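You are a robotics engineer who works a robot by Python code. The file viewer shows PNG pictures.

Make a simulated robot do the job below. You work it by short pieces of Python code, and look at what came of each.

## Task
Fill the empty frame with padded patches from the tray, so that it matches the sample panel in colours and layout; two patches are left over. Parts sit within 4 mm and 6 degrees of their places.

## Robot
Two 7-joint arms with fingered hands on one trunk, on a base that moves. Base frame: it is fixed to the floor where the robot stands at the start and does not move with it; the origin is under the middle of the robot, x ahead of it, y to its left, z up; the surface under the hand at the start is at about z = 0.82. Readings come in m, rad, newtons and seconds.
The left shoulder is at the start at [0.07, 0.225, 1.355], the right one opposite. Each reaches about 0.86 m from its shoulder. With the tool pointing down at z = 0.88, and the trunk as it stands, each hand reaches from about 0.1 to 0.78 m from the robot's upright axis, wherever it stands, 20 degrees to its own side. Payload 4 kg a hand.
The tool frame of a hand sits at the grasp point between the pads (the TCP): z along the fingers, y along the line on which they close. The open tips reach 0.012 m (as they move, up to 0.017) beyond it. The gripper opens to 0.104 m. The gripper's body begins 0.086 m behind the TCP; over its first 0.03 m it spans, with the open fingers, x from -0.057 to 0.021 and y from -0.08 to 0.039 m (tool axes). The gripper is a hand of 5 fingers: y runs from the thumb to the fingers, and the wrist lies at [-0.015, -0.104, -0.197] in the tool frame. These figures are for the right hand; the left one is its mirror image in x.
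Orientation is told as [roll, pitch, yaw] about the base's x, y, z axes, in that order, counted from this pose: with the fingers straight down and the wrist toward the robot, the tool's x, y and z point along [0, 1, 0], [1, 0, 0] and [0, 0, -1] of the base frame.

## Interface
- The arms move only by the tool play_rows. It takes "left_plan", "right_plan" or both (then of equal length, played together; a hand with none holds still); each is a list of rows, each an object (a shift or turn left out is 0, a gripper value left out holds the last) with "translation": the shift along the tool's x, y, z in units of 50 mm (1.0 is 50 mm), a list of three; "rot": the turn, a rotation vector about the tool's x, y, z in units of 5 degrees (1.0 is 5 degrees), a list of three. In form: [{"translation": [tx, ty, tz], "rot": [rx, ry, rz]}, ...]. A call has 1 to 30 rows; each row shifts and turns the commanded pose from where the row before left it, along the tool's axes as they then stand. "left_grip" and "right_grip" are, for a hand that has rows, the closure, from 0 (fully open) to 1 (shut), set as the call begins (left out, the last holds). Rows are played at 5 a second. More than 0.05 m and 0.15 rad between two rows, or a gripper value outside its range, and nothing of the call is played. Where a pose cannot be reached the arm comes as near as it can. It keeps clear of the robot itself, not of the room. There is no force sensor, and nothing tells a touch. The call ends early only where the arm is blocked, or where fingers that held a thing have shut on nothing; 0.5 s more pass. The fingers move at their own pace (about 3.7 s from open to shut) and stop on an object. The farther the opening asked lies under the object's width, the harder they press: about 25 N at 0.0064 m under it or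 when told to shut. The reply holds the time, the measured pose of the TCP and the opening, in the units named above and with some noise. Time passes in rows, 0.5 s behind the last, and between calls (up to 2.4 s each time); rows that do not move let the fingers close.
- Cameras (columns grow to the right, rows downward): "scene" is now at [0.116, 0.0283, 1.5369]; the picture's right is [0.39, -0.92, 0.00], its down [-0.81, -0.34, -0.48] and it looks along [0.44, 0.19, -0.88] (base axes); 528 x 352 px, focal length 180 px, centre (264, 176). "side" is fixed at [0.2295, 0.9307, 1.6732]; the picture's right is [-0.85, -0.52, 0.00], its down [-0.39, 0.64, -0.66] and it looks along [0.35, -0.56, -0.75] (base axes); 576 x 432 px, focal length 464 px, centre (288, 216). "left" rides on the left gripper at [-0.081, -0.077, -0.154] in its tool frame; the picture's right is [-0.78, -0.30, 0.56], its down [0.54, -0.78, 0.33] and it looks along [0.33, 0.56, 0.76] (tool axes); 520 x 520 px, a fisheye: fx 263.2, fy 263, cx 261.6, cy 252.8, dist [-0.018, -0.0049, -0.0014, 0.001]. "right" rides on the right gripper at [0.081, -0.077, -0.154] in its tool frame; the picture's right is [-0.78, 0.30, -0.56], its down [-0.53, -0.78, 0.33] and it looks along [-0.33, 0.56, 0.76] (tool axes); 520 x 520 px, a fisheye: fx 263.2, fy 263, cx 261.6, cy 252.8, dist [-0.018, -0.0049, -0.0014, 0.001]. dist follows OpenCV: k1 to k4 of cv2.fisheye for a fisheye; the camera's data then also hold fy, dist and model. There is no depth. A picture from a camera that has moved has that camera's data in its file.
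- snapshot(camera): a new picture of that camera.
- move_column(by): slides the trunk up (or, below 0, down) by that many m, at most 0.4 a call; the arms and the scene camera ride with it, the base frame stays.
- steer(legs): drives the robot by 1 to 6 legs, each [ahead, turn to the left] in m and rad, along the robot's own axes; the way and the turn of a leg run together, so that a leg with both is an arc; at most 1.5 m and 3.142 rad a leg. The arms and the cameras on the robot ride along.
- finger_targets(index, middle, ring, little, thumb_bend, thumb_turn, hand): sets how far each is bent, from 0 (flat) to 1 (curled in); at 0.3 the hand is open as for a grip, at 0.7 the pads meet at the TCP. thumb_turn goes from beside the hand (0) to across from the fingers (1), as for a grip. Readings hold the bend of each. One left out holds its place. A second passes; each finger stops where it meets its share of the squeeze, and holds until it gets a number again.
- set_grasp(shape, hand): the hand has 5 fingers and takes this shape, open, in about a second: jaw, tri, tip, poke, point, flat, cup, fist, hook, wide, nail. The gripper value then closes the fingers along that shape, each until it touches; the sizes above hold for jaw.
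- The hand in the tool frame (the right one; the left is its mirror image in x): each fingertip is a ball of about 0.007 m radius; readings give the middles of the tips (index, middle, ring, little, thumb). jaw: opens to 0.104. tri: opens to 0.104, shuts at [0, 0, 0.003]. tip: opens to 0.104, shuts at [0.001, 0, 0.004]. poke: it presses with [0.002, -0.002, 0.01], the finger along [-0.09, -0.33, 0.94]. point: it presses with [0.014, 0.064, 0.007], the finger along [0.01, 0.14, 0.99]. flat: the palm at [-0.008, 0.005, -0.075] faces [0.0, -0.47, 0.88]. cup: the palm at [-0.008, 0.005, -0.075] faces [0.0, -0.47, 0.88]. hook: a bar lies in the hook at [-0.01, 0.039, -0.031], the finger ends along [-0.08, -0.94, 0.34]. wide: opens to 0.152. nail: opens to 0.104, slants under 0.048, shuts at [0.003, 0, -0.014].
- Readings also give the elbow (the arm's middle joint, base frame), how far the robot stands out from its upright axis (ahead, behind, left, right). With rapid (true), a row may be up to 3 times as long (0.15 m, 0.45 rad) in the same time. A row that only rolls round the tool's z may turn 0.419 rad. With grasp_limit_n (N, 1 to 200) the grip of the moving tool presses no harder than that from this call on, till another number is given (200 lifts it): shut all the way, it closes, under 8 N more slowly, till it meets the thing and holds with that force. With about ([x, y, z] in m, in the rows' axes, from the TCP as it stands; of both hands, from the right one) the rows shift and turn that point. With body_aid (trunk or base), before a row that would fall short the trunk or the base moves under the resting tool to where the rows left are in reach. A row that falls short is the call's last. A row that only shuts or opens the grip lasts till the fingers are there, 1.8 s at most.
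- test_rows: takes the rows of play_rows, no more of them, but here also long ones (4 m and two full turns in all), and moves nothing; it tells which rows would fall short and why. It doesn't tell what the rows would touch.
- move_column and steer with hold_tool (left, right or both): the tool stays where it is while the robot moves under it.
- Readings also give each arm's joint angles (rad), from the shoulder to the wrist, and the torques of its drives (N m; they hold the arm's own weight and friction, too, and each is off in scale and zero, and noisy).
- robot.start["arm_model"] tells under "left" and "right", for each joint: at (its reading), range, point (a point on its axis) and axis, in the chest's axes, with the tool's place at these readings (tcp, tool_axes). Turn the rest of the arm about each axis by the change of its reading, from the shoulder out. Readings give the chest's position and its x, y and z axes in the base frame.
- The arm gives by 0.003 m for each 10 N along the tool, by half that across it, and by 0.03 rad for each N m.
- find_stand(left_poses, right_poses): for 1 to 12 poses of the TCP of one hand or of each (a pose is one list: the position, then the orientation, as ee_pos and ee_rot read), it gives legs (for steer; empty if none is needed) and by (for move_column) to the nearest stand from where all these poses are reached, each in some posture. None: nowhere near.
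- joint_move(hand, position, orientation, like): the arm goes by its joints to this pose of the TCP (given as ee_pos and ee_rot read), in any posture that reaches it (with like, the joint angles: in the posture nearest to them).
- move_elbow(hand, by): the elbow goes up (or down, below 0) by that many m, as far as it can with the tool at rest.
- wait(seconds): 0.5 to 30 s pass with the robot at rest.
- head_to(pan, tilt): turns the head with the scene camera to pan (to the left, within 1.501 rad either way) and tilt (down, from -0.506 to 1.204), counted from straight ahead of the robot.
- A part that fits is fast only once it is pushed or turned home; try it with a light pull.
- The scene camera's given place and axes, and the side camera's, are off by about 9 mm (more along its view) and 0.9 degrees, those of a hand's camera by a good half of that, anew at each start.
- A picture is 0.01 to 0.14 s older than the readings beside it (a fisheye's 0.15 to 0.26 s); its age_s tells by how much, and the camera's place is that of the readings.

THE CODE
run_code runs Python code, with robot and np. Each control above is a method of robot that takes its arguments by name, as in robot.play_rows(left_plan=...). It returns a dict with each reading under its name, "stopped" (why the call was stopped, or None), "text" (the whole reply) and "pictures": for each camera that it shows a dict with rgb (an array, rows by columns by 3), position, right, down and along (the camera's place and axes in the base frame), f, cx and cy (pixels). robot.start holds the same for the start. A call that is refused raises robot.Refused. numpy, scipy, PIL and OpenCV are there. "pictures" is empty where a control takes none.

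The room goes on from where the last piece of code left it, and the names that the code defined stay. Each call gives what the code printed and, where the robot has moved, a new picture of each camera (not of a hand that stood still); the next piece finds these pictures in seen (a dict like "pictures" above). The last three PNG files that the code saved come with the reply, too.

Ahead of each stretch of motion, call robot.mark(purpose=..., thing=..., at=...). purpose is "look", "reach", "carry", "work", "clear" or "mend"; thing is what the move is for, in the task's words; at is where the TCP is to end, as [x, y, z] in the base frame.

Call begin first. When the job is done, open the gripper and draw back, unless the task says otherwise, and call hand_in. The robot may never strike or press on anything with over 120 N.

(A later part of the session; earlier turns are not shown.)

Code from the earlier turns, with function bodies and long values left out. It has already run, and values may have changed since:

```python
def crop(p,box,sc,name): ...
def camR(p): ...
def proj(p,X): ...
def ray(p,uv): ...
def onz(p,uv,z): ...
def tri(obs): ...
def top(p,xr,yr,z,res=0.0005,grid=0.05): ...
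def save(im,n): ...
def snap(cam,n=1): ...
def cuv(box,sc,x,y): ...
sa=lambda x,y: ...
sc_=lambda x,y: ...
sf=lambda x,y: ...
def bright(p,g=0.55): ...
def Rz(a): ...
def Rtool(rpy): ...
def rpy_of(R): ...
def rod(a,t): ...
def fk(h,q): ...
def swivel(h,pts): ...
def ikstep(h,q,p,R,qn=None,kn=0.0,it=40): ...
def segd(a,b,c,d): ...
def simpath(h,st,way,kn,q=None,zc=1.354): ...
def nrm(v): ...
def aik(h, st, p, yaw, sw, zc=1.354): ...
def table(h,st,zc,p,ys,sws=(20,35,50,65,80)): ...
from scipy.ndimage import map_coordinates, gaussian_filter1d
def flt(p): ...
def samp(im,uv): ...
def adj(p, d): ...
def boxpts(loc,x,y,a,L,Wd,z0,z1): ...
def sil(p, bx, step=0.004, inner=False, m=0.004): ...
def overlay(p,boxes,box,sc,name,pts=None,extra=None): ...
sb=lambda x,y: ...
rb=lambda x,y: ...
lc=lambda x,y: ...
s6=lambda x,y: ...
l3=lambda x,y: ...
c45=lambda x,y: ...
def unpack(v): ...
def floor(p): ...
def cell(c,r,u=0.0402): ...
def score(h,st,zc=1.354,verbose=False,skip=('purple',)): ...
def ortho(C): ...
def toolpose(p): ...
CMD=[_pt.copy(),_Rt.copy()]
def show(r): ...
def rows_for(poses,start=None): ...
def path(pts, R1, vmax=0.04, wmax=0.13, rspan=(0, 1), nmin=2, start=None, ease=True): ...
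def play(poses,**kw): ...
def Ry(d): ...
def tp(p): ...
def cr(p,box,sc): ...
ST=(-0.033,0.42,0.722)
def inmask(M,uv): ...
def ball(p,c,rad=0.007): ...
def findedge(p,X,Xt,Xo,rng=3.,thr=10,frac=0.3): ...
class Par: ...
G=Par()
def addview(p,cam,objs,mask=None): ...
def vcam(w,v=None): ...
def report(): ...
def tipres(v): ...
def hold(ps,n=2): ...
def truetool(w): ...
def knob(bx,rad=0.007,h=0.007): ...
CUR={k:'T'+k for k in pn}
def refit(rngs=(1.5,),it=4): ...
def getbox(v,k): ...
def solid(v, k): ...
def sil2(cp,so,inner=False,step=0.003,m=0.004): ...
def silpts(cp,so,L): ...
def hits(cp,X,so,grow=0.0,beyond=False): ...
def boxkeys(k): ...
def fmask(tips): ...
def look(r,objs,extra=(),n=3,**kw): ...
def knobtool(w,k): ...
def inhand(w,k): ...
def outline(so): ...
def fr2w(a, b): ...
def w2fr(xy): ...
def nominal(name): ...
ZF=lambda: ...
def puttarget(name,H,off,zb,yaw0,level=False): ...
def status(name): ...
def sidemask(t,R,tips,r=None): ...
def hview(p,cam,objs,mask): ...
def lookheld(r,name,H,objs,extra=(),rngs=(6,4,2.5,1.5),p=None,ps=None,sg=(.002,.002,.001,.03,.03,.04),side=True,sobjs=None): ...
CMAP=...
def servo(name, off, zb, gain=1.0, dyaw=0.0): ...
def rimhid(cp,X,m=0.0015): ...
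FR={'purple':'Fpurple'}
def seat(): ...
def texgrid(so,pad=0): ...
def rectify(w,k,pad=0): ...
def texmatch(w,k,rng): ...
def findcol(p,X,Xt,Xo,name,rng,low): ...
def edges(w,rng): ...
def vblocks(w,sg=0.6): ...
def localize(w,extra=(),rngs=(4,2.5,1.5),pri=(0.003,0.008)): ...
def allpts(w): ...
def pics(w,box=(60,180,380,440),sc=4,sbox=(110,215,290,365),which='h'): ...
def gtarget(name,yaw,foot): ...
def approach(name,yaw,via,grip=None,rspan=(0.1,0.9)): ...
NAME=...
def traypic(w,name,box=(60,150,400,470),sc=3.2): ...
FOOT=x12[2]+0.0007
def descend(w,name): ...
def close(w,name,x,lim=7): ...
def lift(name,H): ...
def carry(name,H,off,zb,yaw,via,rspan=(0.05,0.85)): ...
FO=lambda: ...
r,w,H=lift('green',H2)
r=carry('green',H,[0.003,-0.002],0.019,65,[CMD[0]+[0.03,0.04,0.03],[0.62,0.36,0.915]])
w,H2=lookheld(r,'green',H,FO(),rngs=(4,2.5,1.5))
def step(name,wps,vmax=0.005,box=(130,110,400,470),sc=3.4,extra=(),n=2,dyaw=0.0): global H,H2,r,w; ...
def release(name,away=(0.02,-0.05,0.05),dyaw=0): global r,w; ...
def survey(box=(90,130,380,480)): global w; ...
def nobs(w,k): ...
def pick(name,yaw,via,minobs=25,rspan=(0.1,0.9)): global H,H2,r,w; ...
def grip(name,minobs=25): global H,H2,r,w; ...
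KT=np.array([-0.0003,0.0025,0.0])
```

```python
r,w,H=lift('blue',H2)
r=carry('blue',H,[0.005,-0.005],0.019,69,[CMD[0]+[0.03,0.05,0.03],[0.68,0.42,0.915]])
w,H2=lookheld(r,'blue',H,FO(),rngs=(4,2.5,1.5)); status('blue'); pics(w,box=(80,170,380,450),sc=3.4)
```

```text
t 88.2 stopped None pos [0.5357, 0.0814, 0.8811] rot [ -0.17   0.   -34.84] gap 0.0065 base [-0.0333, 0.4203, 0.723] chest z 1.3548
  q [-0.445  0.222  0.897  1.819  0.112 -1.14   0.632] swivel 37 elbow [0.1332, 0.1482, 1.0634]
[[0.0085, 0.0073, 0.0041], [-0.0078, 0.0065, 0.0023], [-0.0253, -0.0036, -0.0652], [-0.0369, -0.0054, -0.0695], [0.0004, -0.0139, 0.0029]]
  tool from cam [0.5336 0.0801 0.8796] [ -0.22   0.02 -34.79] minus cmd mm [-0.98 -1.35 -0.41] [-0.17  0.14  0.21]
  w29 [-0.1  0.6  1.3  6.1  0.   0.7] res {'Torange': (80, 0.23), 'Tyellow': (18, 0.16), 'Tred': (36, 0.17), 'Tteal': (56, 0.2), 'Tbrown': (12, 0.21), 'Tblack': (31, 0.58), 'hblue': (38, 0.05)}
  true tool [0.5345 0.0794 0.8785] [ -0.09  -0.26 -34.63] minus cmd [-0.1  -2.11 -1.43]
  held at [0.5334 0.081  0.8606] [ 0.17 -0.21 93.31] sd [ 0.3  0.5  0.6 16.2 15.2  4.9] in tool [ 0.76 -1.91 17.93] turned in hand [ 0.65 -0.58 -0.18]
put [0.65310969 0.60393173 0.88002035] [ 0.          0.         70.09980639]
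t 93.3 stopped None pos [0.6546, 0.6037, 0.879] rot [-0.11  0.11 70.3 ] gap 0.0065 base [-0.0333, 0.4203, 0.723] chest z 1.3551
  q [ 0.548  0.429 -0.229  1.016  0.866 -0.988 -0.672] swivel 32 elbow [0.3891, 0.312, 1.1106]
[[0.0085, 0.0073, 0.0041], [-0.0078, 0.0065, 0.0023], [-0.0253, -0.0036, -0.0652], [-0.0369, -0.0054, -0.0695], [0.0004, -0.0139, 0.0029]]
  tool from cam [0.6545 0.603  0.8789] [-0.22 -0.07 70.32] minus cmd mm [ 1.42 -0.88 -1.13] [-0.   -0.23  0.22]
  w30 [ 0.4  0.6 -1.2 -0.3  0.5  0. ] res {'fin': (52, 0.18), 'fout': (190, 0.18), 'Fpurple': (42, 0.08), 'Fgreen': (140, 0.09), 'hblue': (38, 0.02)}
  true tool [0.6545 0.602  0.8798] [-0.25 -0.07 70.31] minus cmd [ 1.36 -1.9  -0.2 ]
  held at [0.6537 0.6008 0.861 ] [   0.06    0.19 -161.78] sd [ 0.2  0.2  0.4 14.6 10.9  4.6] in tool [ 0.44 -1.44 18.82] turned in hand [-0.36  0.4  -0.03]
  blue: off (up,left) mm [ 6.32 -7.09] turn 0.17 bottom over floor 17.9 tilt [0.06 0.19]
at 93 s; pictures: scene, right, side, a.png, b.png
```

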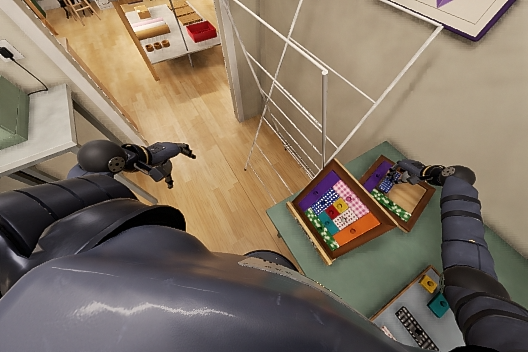

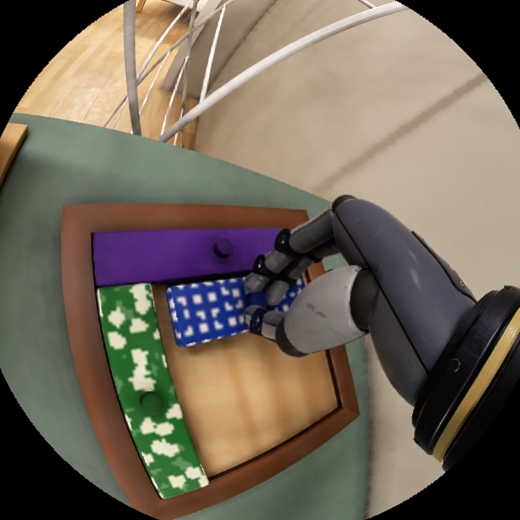

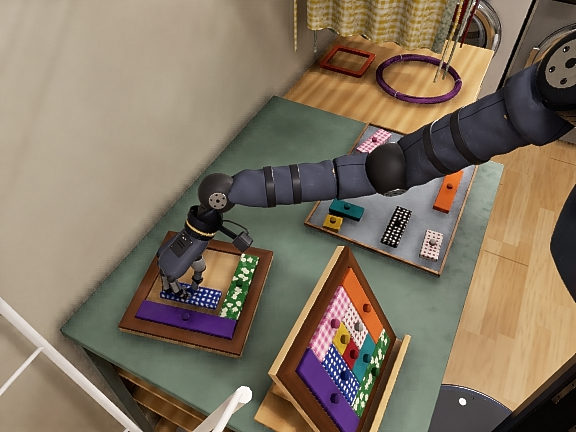

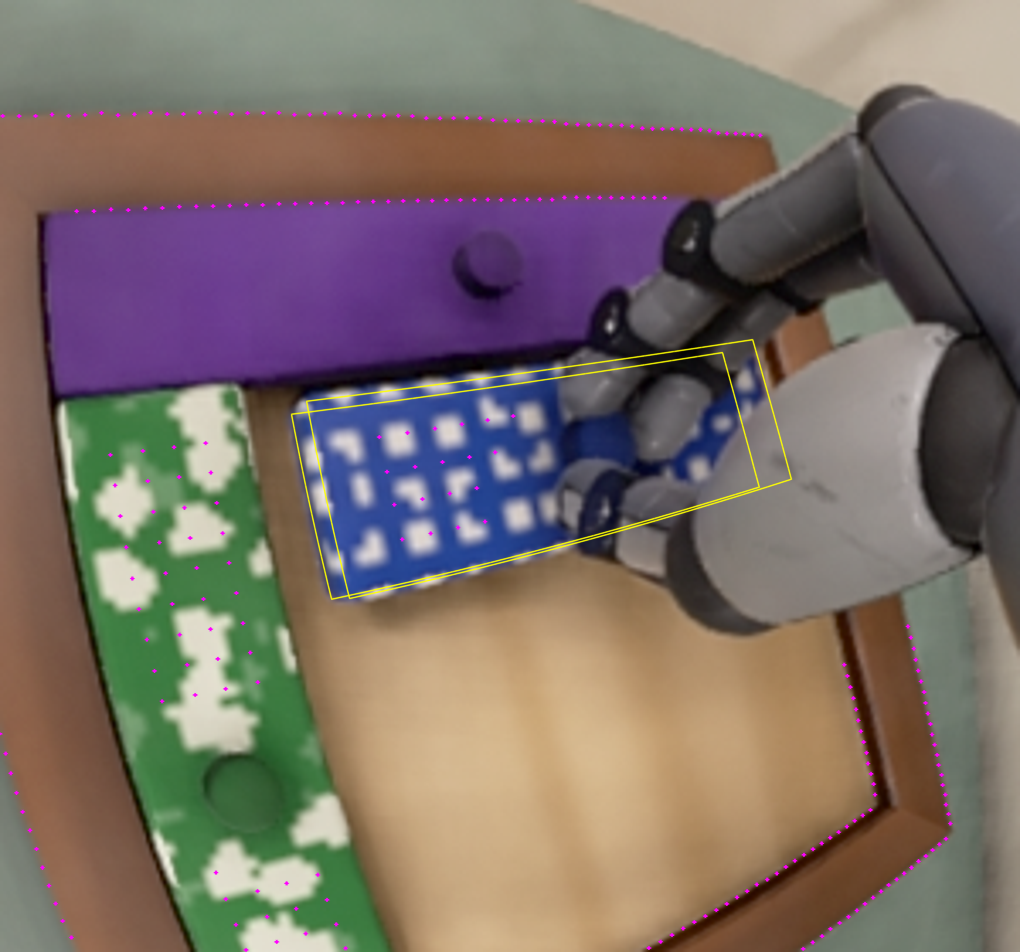

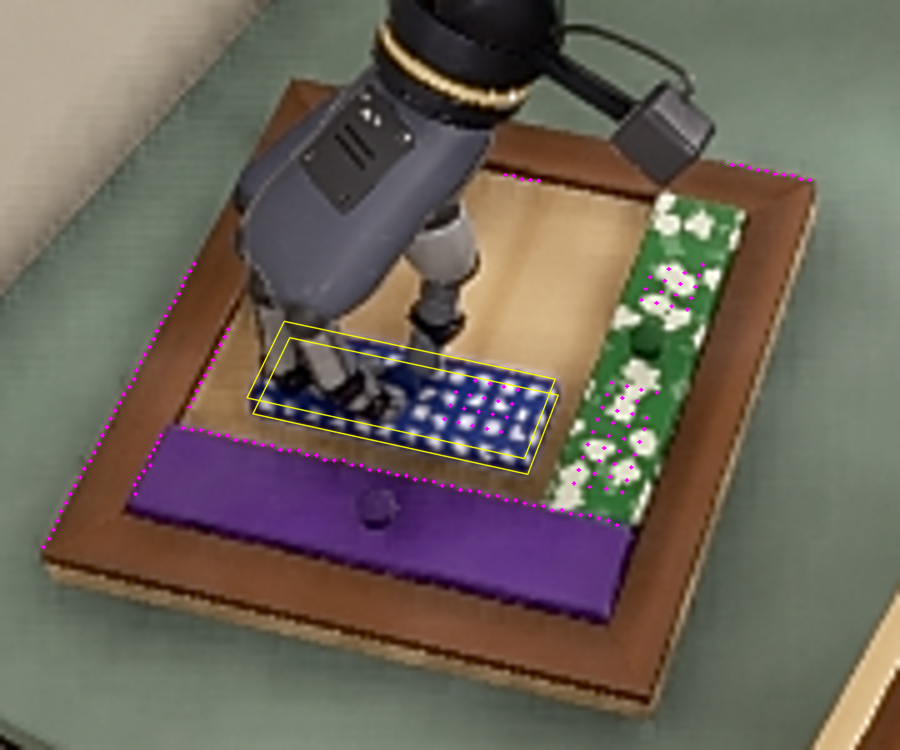

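```python
step('blue',[([0.004,-0.004],0.0012),([-0.0014,0.0014],0.0005)],vmax=0.006,box=(80,170,380,450))
```

```text
shift [ -9.97   5.68 -17.41]
t 95.0 stopped None pos [0.6466, 0.607, 0.8621] rot [-0.34  0.   69.61] gap 0.0065 base [-0.0332, 0.4203, 0.723] chest z 1.3552
  q [ 0.525  0.408 -0.236  1.009  0.845 -0.948 -0.661] swivel 32 elbow [0.3789, 0.315, 1.1022]
[[0.0085, 0.0073, 0.0041], [-0.0077, 0.0084, 0.0046]] [0.0004, -0.0139, 0.0029] [13.89, 3.29, 2.68, 6.68, 0.73, -0.26, 0.24] [16.33, 5.15, 3.55, 6.88, 0.44, 0.43, 0.11]
  tool from cam [0.6448 0.6061 0.8623] [-0.35 -0.08 69.71] minus cmd mm [ 1.7  -3.46 -0.32] [-0.04 -0.36 -0.21]
  w32 [ 0.5 -0.   0.7  0.7  0.7  1.8] res {'fin': (54, 0.15), 'fout': (180, 0.16), 'Fpurple': (38, 0.15), 'Fgreen': (140, 0.06), 'hblue': (38, 0.02)}
  true tool [0.6457 0.6066 0.8621] [-0.31 -0.17 69.64] minus cmd [ 2.57 -3.01 -0.52]
  held at [0.6453 0.6055 0.8434] [   0.18   -0.08 -161.46] sd [ 0.2  0.2  0.4 14.7 10.9  4.6] in tool [ 0.12 -1.24 18.71] turned in hand [ 0.15 -0.37  0.99]
  blue: off (up,left) mm [-0.19 -0.05] turn 0.50 bottom over floor 0.3 tilt [ 0.18 -0.08]
at 95 s; pictures: scene, right, side, a.png, b.png
```

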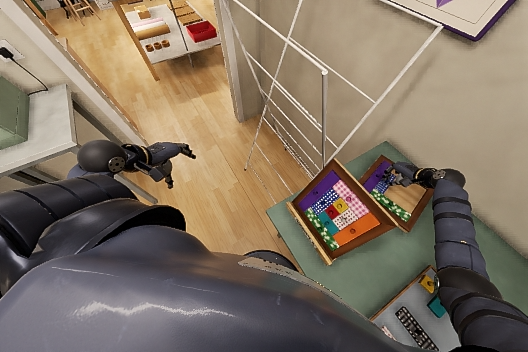

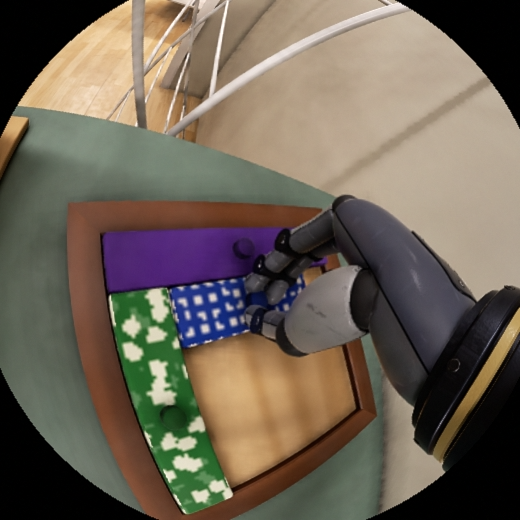

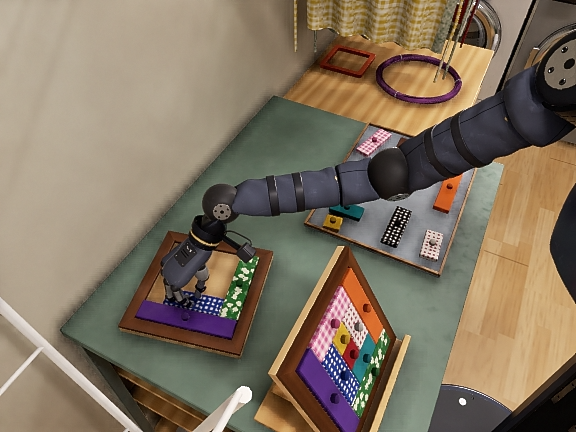

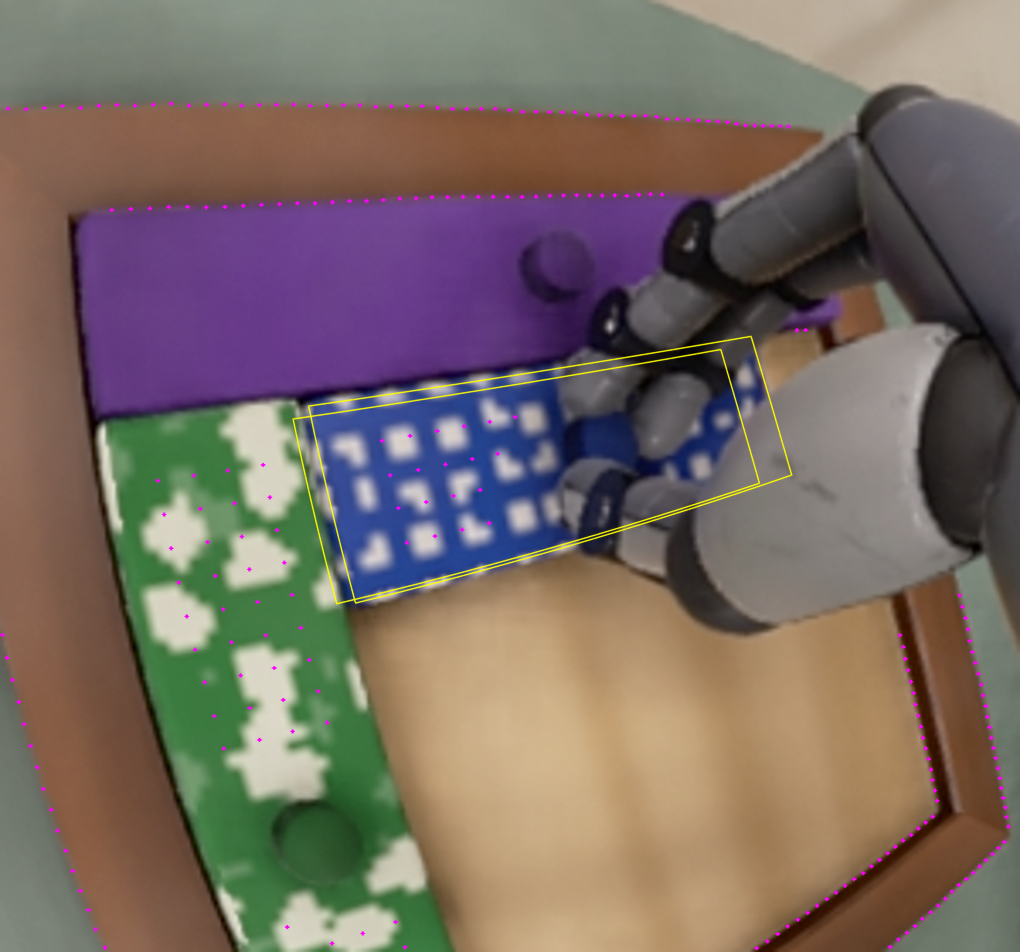

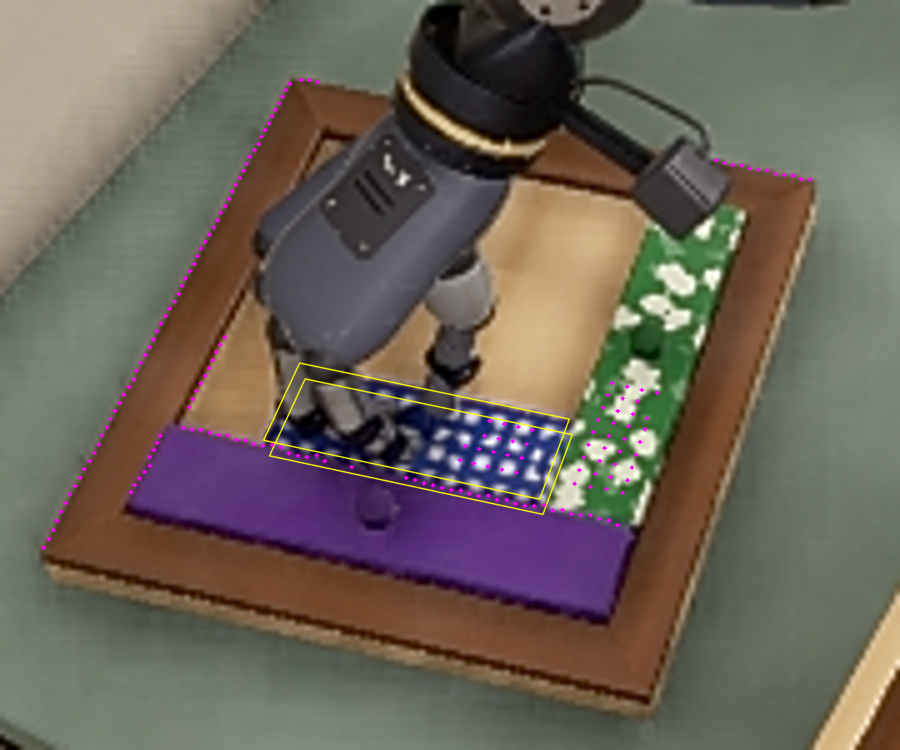

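```python
release('blue',away=(0.02,-0.07,0.05))
def worst(): return max(np.abs(w2fr(G.val[key])-nominal(k)).max() for k,key in FR.items())
assert worst()<0.002
pick('teal',-33,[[0.63,0.38,0.915]],minobs=20)
```

```text
t 97.3 stopped None pos [0.6442, 0.6097, 0.8614] rot [-0.23  0.   69.61] gap 0.0274 base [-0.0333, 0.4203, 0.723] chest z 1.3559
  q [ 0.527  0.407 -0.236  1.005  0.845 -0.948 -0.66 ] swivel 32 elbow [0.3773, 0.3149, 1.1031]
[[0.0091, 0.0201, 0.0045], [-0.0083, 0.022, 0.0036], [-0.0245, -0.007, -0.0545], [-0.0368, -0.0076, -0.0626], [-0.0003, -0.0228, 0.0027]]
t 98.9 stopped None pos [0.6646, 0.5384, 0.9126] rot [-0.23 -0.11 69.73] gap 0.0274 base [-0.0333, 0.4203, 0.723] chest z 1.3559
  q [ 0.443  0.567 -0.148  1.194  0.955 -1.084 -0.665] swivel 37 elbow [0.3877, 0.259, 1.1127]
  tool from cam [0.6639 0.5378 0.9115] [-0.2  -0.17 69.86] minus cmd mm [ 0.78 -1.83 -1.12] [ 0.09 -0.25 -0.06]
  w34 [-0.1 -2.8  1.  -5.3  1.3  0.1] res {'fin': (29, 0.18), 'fout': (201, 0.23), 'Fpurple': (62, 0.07), 'Fgreen': (142, 0.11), 'Fblue': (90, 0.03)}
  w34 [-0.9 -0.6  0.3  1.5  2.5  2. ] res {'fin': (30, 0.08), 'fout': (201, 0.13), 'Fpurple': (63, 0.08), 'Fgreen': (142, 0.04), 'Fblue': (90, 0.05)}
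  seat purple [-0.1   0.43] turn 0.16
  seat green [-1.11 -0.  ] turn 0.05
  seat blue [-0.79 -0.3 ] turn 0.54
t 104.1 stopped None pos [0.4976, 0.2041, 0.8648] rot [ -0.06  -0.23 -33.17] gap 0.0274 base [-0.0333, 0.4203, 0.723] chest z 1.3556
  q [-0.527  0.208  0.504  2.005 -0.134 -1.243  1.037] swivel 39 elbow [0.11, 0.1432, 1.0705]
  tool from cam [0.4968 0.203  0.8636] [ -0.    -0.12 -33.05] minus cmd mm [ 0.68 -0.65 -1.86] [-0.07 -0.1  -0.05]
  v19 [ 0.6  0.1 -1.1  4.3  0.3  0.9] res {'Torange': (62, 0.1), 'Tyellow': (36, 0.27), 'Twhite': (20, 0.23), 'Tteal': (37, 0.16), 'Tblack': (69, 0.3)}
  true tool [0.497 0.203 0.865] [  0.09  -0.34 -32.96] minus cmd [ 0.89 -0.62 -0.54]
  knob foot in tool mm [-0.3   1.27 24.47]
t 105.8 stopped None pos [0.495, 0.2028, 0.851] rot [ -0.06  -0.11 -33.17] gap 0.0269 base [-0.0333, 0.4203, 0.723] chest z 1.356
  q [-0.545  0.23   0.473  1.969 -0.143 -1.21   1.089] swivel 42 elbow [0.1107, 0.136, 1.0719]
[-1.74, 4.87, 3.66, 5.98, -0.41, 0.01, 0.05] [-0.34, 5.43, 3.43, 7.04, -0.53, 0.13, 0.1]
  tool from cam [0.4947 0.202  0.8516] [ -0.03  -0.19 -33.08] minus cmd mm [-0.5  -2.28 -0.78] [-0.13 -0.15 -0.08]
  v20 [ 0.8  0.  -1.2  1.9 -4.  -0.5] res {'Torange': (52, 0.11), 'Tyellow': (36, 0.17), 'Twhite': (21, 0.31), 'Tteal': (33, 0.17), 'Tblack': (64, 0.29)}
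  true tool [0.4947 0.2026 0.8526] [  0.17  -0.15 -32.92] minus cmd [-0.51 -1.69  0.19]
  knob foot in tool mm [ 1.34  3.13 12.07]
t 108.1 stopped None pos [0.4958, 0.203, 0.8522] rot [ -0.06  -0.11 -33.17] gap 0.0077 base [-0.0333, 0.4203, 0.723] chest z 1.3559
  q [-0.545  0.23   0.475  1.969 -0.141 -1.208  1.087] swivel 42 elbow [0.1097, 0.1365, 1.076]
[[0.0085, 0.013, 0.0042], [-0.0087, 0.0086, 0.0023], [-0.0248, -0.006, -0.0649], [-0.0367, -0.0069, -0.0688], [0.0007, -0.0096, 0.0026]] [0.66, 0.7, 1.0, 1.0, 0.67, 1.0]
  tool from cam [0.4952 0.2024 0.8517] [  0.07  -0.11 -33.11] minus cmd mm [ 0.01 -1.84  0.1 ] [-0.   -0.13 -0.11]
  w36 [ 0.3  0.4  0.5  2.1  1.5 -2.6] res {'Torange': (53, 0.08), 'Tyellow': (36, 0.16), 'Twhite': (18, 0.21), 'Tblack': (66, 0.28), 'hteal': (39, 0.2)}
  true tool [0.4952 0.2015 0.8517] [ -0.04  -0.2  -32.95] minus cmd [ 0.   -2.7   0.04]
  held at [0.4992 0.1958 0.8327] [-0.03  0.1   6.67] sd [0.2 0.2 0.3 5.  4.9 6. ] in tool [-2.65  6.42 19.03] turned in hand [0.16 0.01 0.11]
at 108 s; pictures: scene, right, side, b.png, a.png
```

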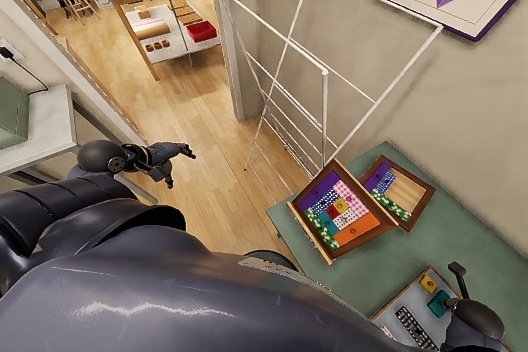

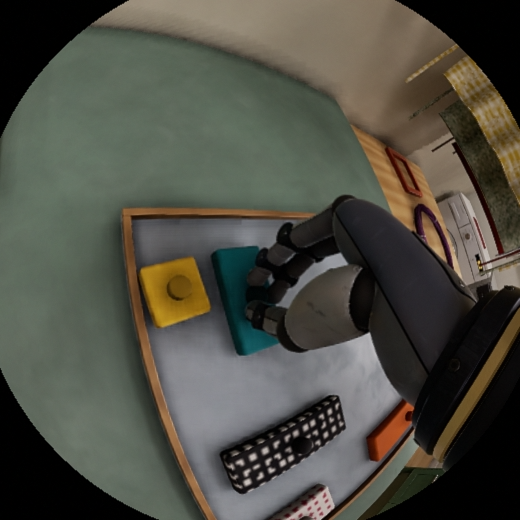

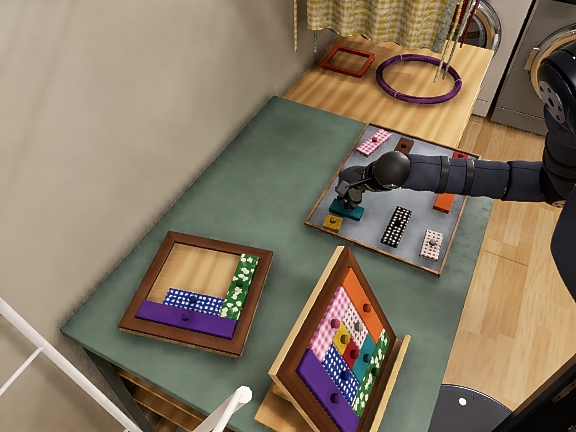

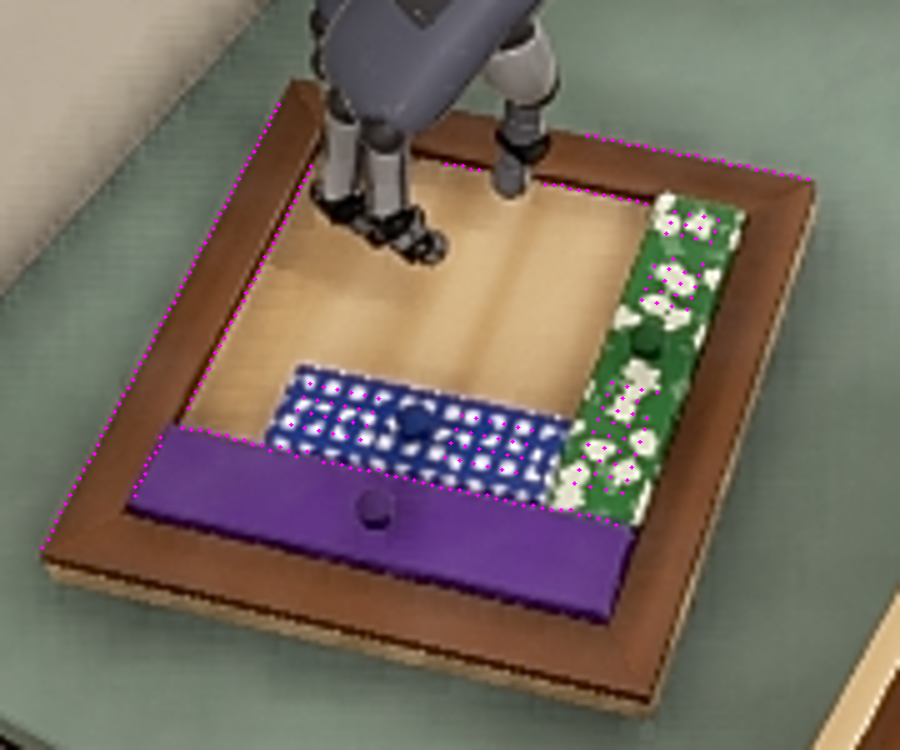

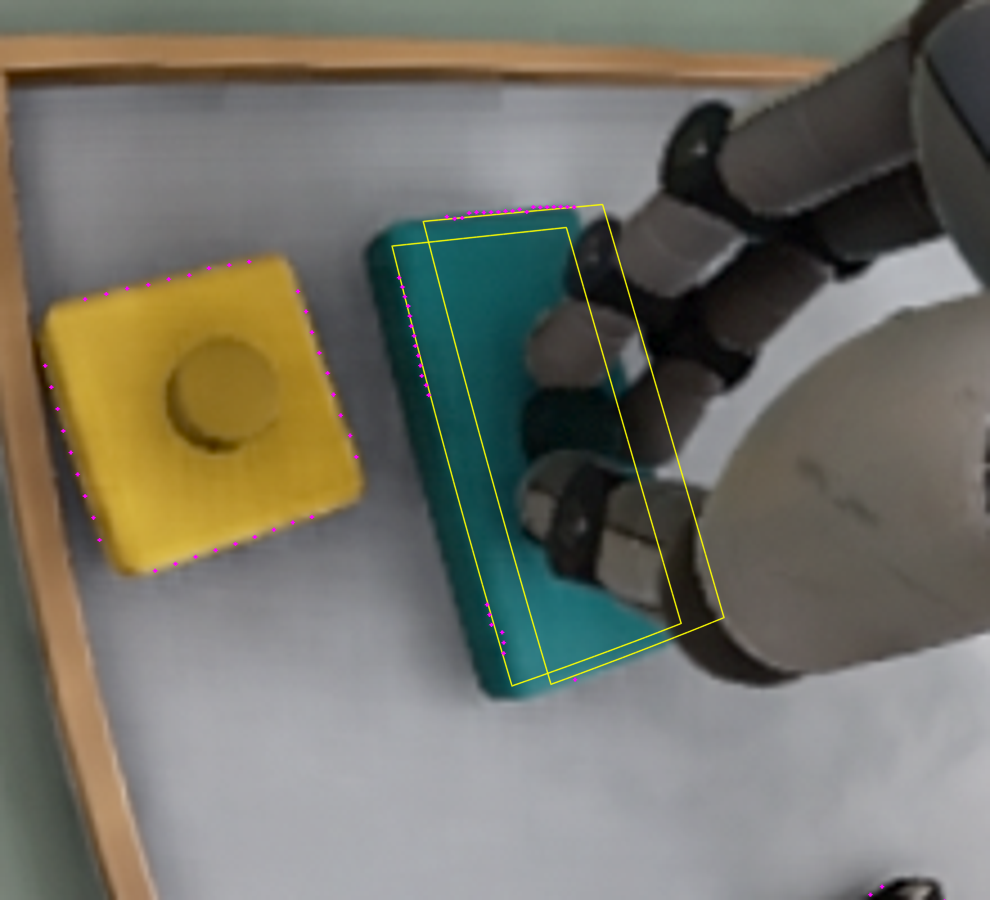

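```python
def findcol(p,X,Xt,Xo,name,rng,low):
    uv=proj(p,X); t=nrm(proj(p,Xt)-uv); n=np.stack([-t[:,1],t[:,0]],-1); n*=np.sign(((proj(p,Xo)-uv)*n).sum(1))[:,None]
    s=np.arange(-rng-3.5,rng+3.51,0.1); pr=samp(flt(p),uv[:,None]+n[:,None]*s[None,:,None]); m=CMAP[name](pr); m=np.where(low[:,None],m/(pr.sum(-1)+25)*220,m)
    g=-gaussian_filter1d(m,8,axis=1,order=1)*10; g[:,:24]=0; g[:,-24:]=0; j=g.argmax(1); I=np.arange(len(j)); ok=(g[I,j]>6)&(j>24)&(j<len(s)-25)
    g2=np.linalg.norm(gaussian_filter1d(pr,5,axis=1,order=1),axis=-1)*10; d=np.arange(len(s))[None]-j[:,None]; up=np.where(low,14,9); j2=(g2*(np.abs(d)<=up[:,None])).argmax(1); good=(np.abs(j2-j)<up)&(g2[I,j2]>9); j=np.where(good,j2,j); ok&=good|~low
    e=np.full((len(X),2),np.nan); e[ok]=(uv+n*s[j][:,None])[ok]; return e,n,g[I,j]
w,H2=lookheld(r,'teal',H,CUR.values(),side=False,rngs=(5,3,1.5),sg=(.003,.003,.0003,.005,.005,.08),p=w['p']); assert np.linalg.norm(H2[0][:2]-[0.0013,0.003])<0.002
r,w,H=lift('teal',H2)
r=carry('teal',H,[0.004,-0.004],0.019,68,[CMD[0]+[0.04,0.04,0.03],[0.65,0.40,0.915]],rspan=(0.05,0.92))
w,H2=lookheld(r,'teal',H,FO(),rngs=(4,2.5,1.5)); status('teal'); pics(w,box=(100,150,370,440),sc=3.4)
```

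```text
tool from cam [0.4952 0.2024 0.8517] [  0.07  -0.11 -33.11] minus cmd mm [ 0.01 -1.84  0.1 ] [-0.   -0.13 -0.11]
  w37 [ 0.5 -0.   0.8 -0.4 -0.1 -3.4] res {'Torange': (52, 0.1), 'Tyellow': (36, 0.12), 'Twhite': (22, 0.3), 'Tblack': (66, 0.29), 'hteal': (63, 0.12)}
  true tool [0.4952 0.2015 0.8514] [ -0.04  -0.02 -32.97] minus cmd [ 0.07 -2.76 -0.19]
  held at [0.4983 0.2017 0.8327] [-0.05  0.06  6.83] sd [0.2 0.2 0.3 5.  4.9 4.7] in tool [ 1.88  2.47 18.75] turned in hand [ 0.03 -0.17  0.29]
t 109.4 stopped None pos [0.4948, 0.2031, 0.882] rot [ -0.06  -0.23 -33.17] gap 0.0076 base [-0.0333, 0.4203, 0.723] chest z 1.3559
  q [-0.557  0.244  0.506  2.059 -0.103 -1.292  1.056] swivel 42 elbow [0.1126, 0.1304, 1.0756]
[[0.0085, 0.013, 0.0042], [-0.0087, 0.0086, 0.0023], [-0.0247, -0.0037, -0.0661], [-0.0371, -0.0047, -0.0711], [0.0007, -0.0096, 0.0026]]
  tool from cam [0.4952 0.201  0.8818] [  0.02  -0.14 -33.13] minus cmd mm [ 0.07 -3.22  0.22] [-0.06 -0.13 -0.13]
  w38 [-1.   0.6 -0.4  4.   1.9 -2.1] res {'Torange': (75, 0.12), 'Tyellow': (36, 0.15), 'Twhite': (26, 0.17), 'Tblack': (69, 0.3), 'hteal': (63, 0.11)}
  true tool [0.4954 0.2017 0.8818] [ -0.06  -0.34 -32.94] minus cmd [ 0.23 -2.59  0.17]
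  held at [0.4985 0.2017 0.863 ] [-0.28 -0.26  6.86] sd [ 0.2  0.3  0.7 26.5 20.3 10.5] in tool [ 1.77  2.43 18.85] turned in hand [-0.01 -0.09  0.01]
put [0.63178236 0.53068249 0.88093666] [ 0.          0.         68.23622971]
t 113.9 stopped None pos [0.6327, 0.5302, 0.8799] rot [-0.11 -0.23 68.12] gap 0.0086 base [-0.0333, 0.4203, 0.723] chest z 1.3554
  q [ 0.342  0.668 -0.314  1.29   1.026 -0.913 -0.52 ] swivel 50 elbow [0.3799, 0.2173, 1.1112]
[[0.0085, 0.013, 0.0042], [-0.0091, 0.0098, 0.004], [-0.0247, -0.0037, -0.0661], [-0.0371, -0.0047, -0.0711], [-0.0006, -0.01, 0.0018]]
  tool from cam [0.6302 0.5298 0.8783] [-0.08 -0.21 68.22] minus cmd mm [-1.58 -0.86 -2.67] [ 0.16 -0.15 -0.01]
  w39 [ 1.8  1.8 -0.2  0.7  0.7  1.3] res {'fin': (13, 0.07), 'fout': (137, 0.12), 'Fpurple': (61, 0.12), 'hteal': (62, 0.12), 'Fgreen': (142, 0.06), 'Fblue': (50, 0.04)}
  true tool [0.632  0.5281 0.8789] [-0.06 -0.28 68.17] minus cmd [ 0.21 -2.56 -2.04]
  held at [0.6315 0.5312 0.8604] [ -0.84  -0.27 111.51] sd [ 0.2  0.1  0.4 23.7 16.7  8.6] in tool [ 1.66  2.56 18.53] turned in hand [-0.59 -0.08  3.53]
  teal: off (up,left) mm [ 3.66 -6.41] turn 3.47 bottom over floor 17.3 tilt [-0.84 -0.27]
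at 114 s; pictures: scene, right, side, a.png, b.png
```

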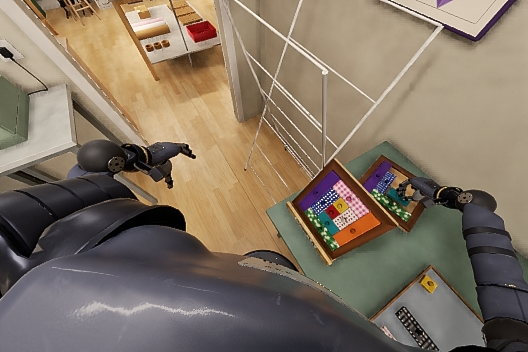

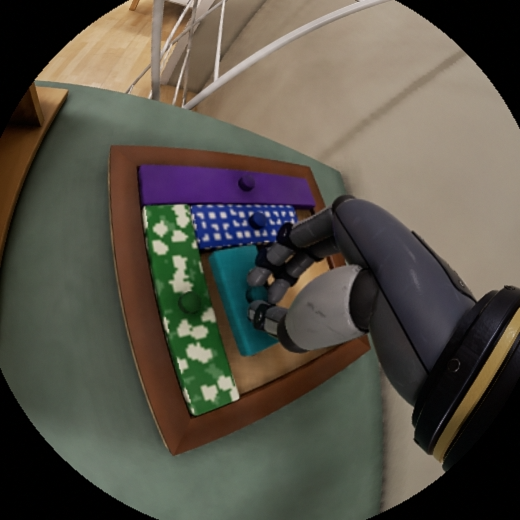

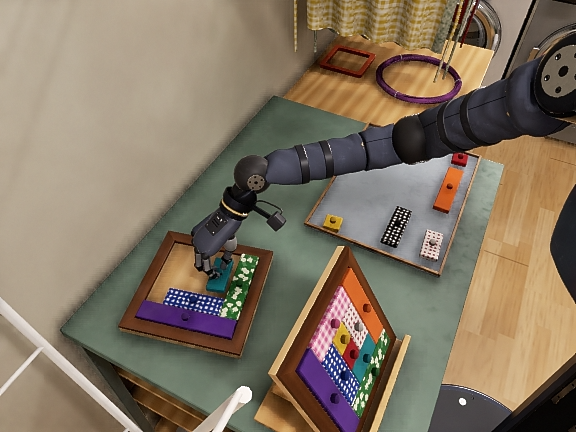

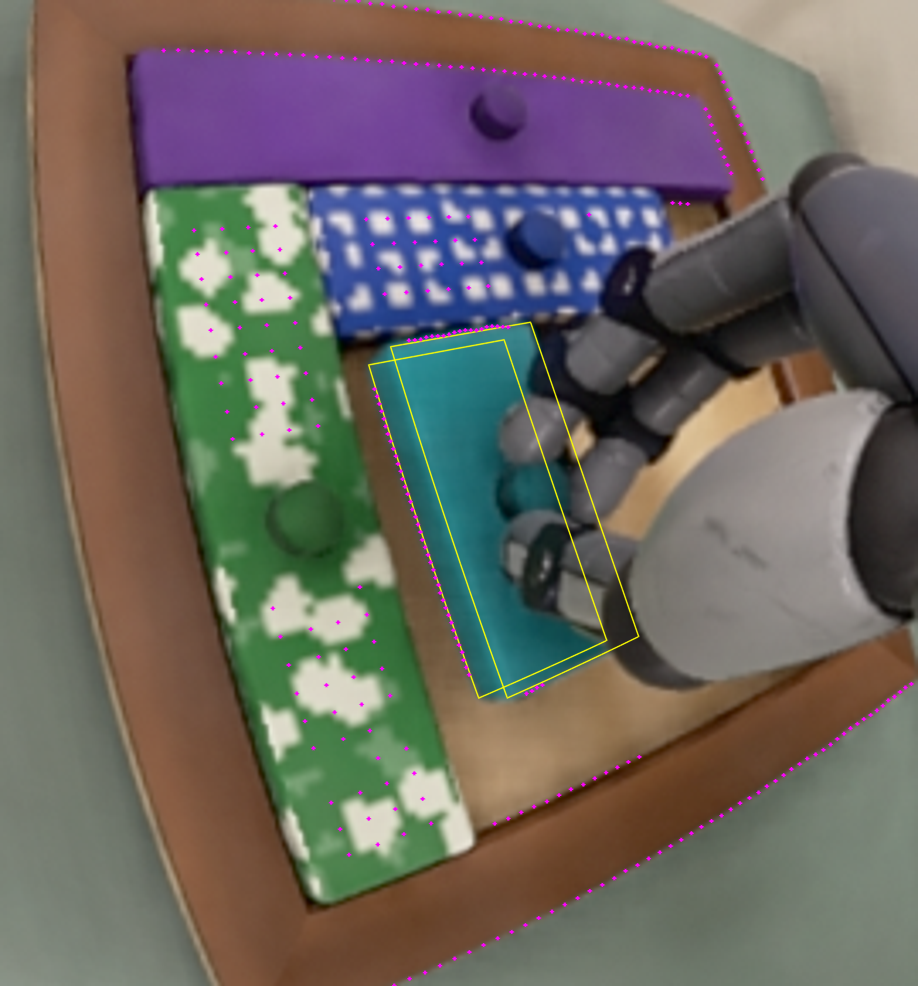

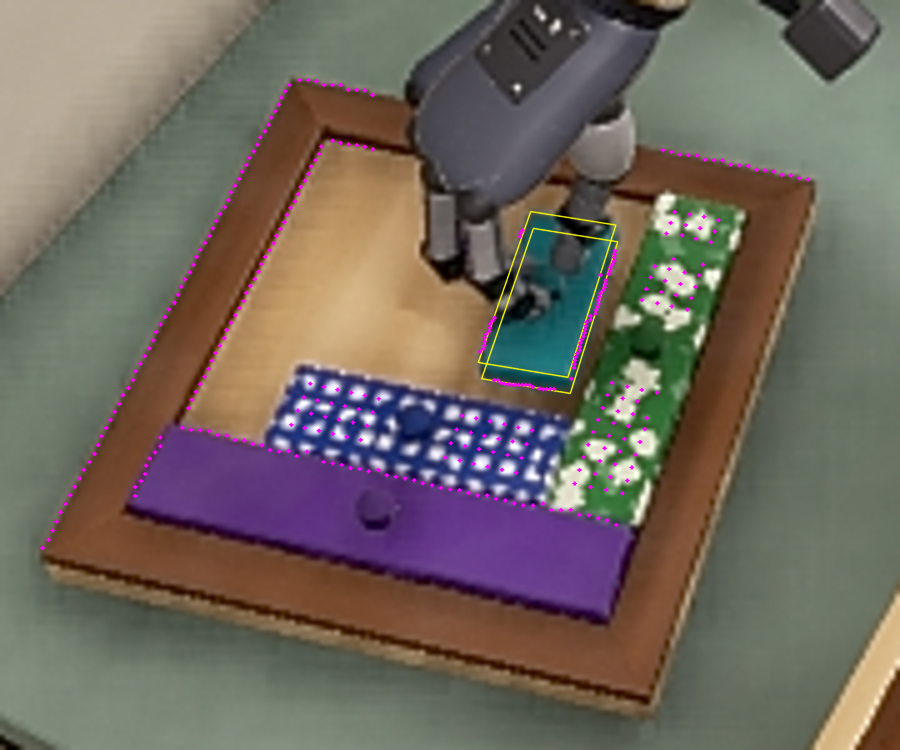

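```python
step('teal',[([0.004,-0.0045],0.002),([-0.0018,0.0018],0.0015),([-0.0018,0.0018],0.0003)],vmax=0.006,box=(120,170,330,400),sc=5,dyaw=0.5)
```

```text
shift [ -7.89   6.09 -16.99]
t 115.4 stopped None pos [0.6265, 0.5355, 0.8639] rot [-0.23 -0.34 65.43] gap 0.0064 base [-0.0333, 0.4203, 0.723] chest z 1.3554
  q [ 0.321  0.639 -0.321  1.285  0.96  -0.869 -0.454] swivel 50 elbow [0.3712, 0.2214, 1.1041]
[[0.0096, 0.0118, 0.0036], [-0.0091, 0.0098, 0.004]] [-0.001, -0.0106, 0.0031] [11.28, 6.17, 4.04, 6.85, 0.75, 0.23, 0.28] [12.28, 9.03, 5.18, 6.24, 0.23, 0.43, 0.17]
  tool from cam [0.6257 0.5358 0.8636] [-0.2  -0.23 65.48] minus cmd mm [ 1.79 -0.99 -0.38] [ 0.12 -0.27  0.21]
  w41 [-0.4  2.9 -0.6  2.4  1.6  1.4] res {'fin': (15, 0.09), 'fout': (129, 0.12), 'Fpurple': (63, 0.19), 'hteal': (22, 0.16), 'Fgreen': (142, 0.09), 'Fblue': (48, 0.55)}
  true tool [0.6257 0.5333 0.863 ] [-0.19 -0.41 65.47] minus cmd [ 1.8  -3.48 -0.95]
  held at [0.6253 0.5363 0.8444] [ -0.81  -0.19 107.5 ] sd [ 0.4  0.3  0.6 27.6 27.  12.1] in tool [ 1.66  2.45 18.65] turned in hand [ 0.2  0.1 -1.3]
  teal: off (up,left) mm [-0.61  0.35] turn -0.54 bottom over floor 1.3 tilt [-0.81 -0.19]
at 115 s; pictures: scene, right, side, a.png, b.png
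```

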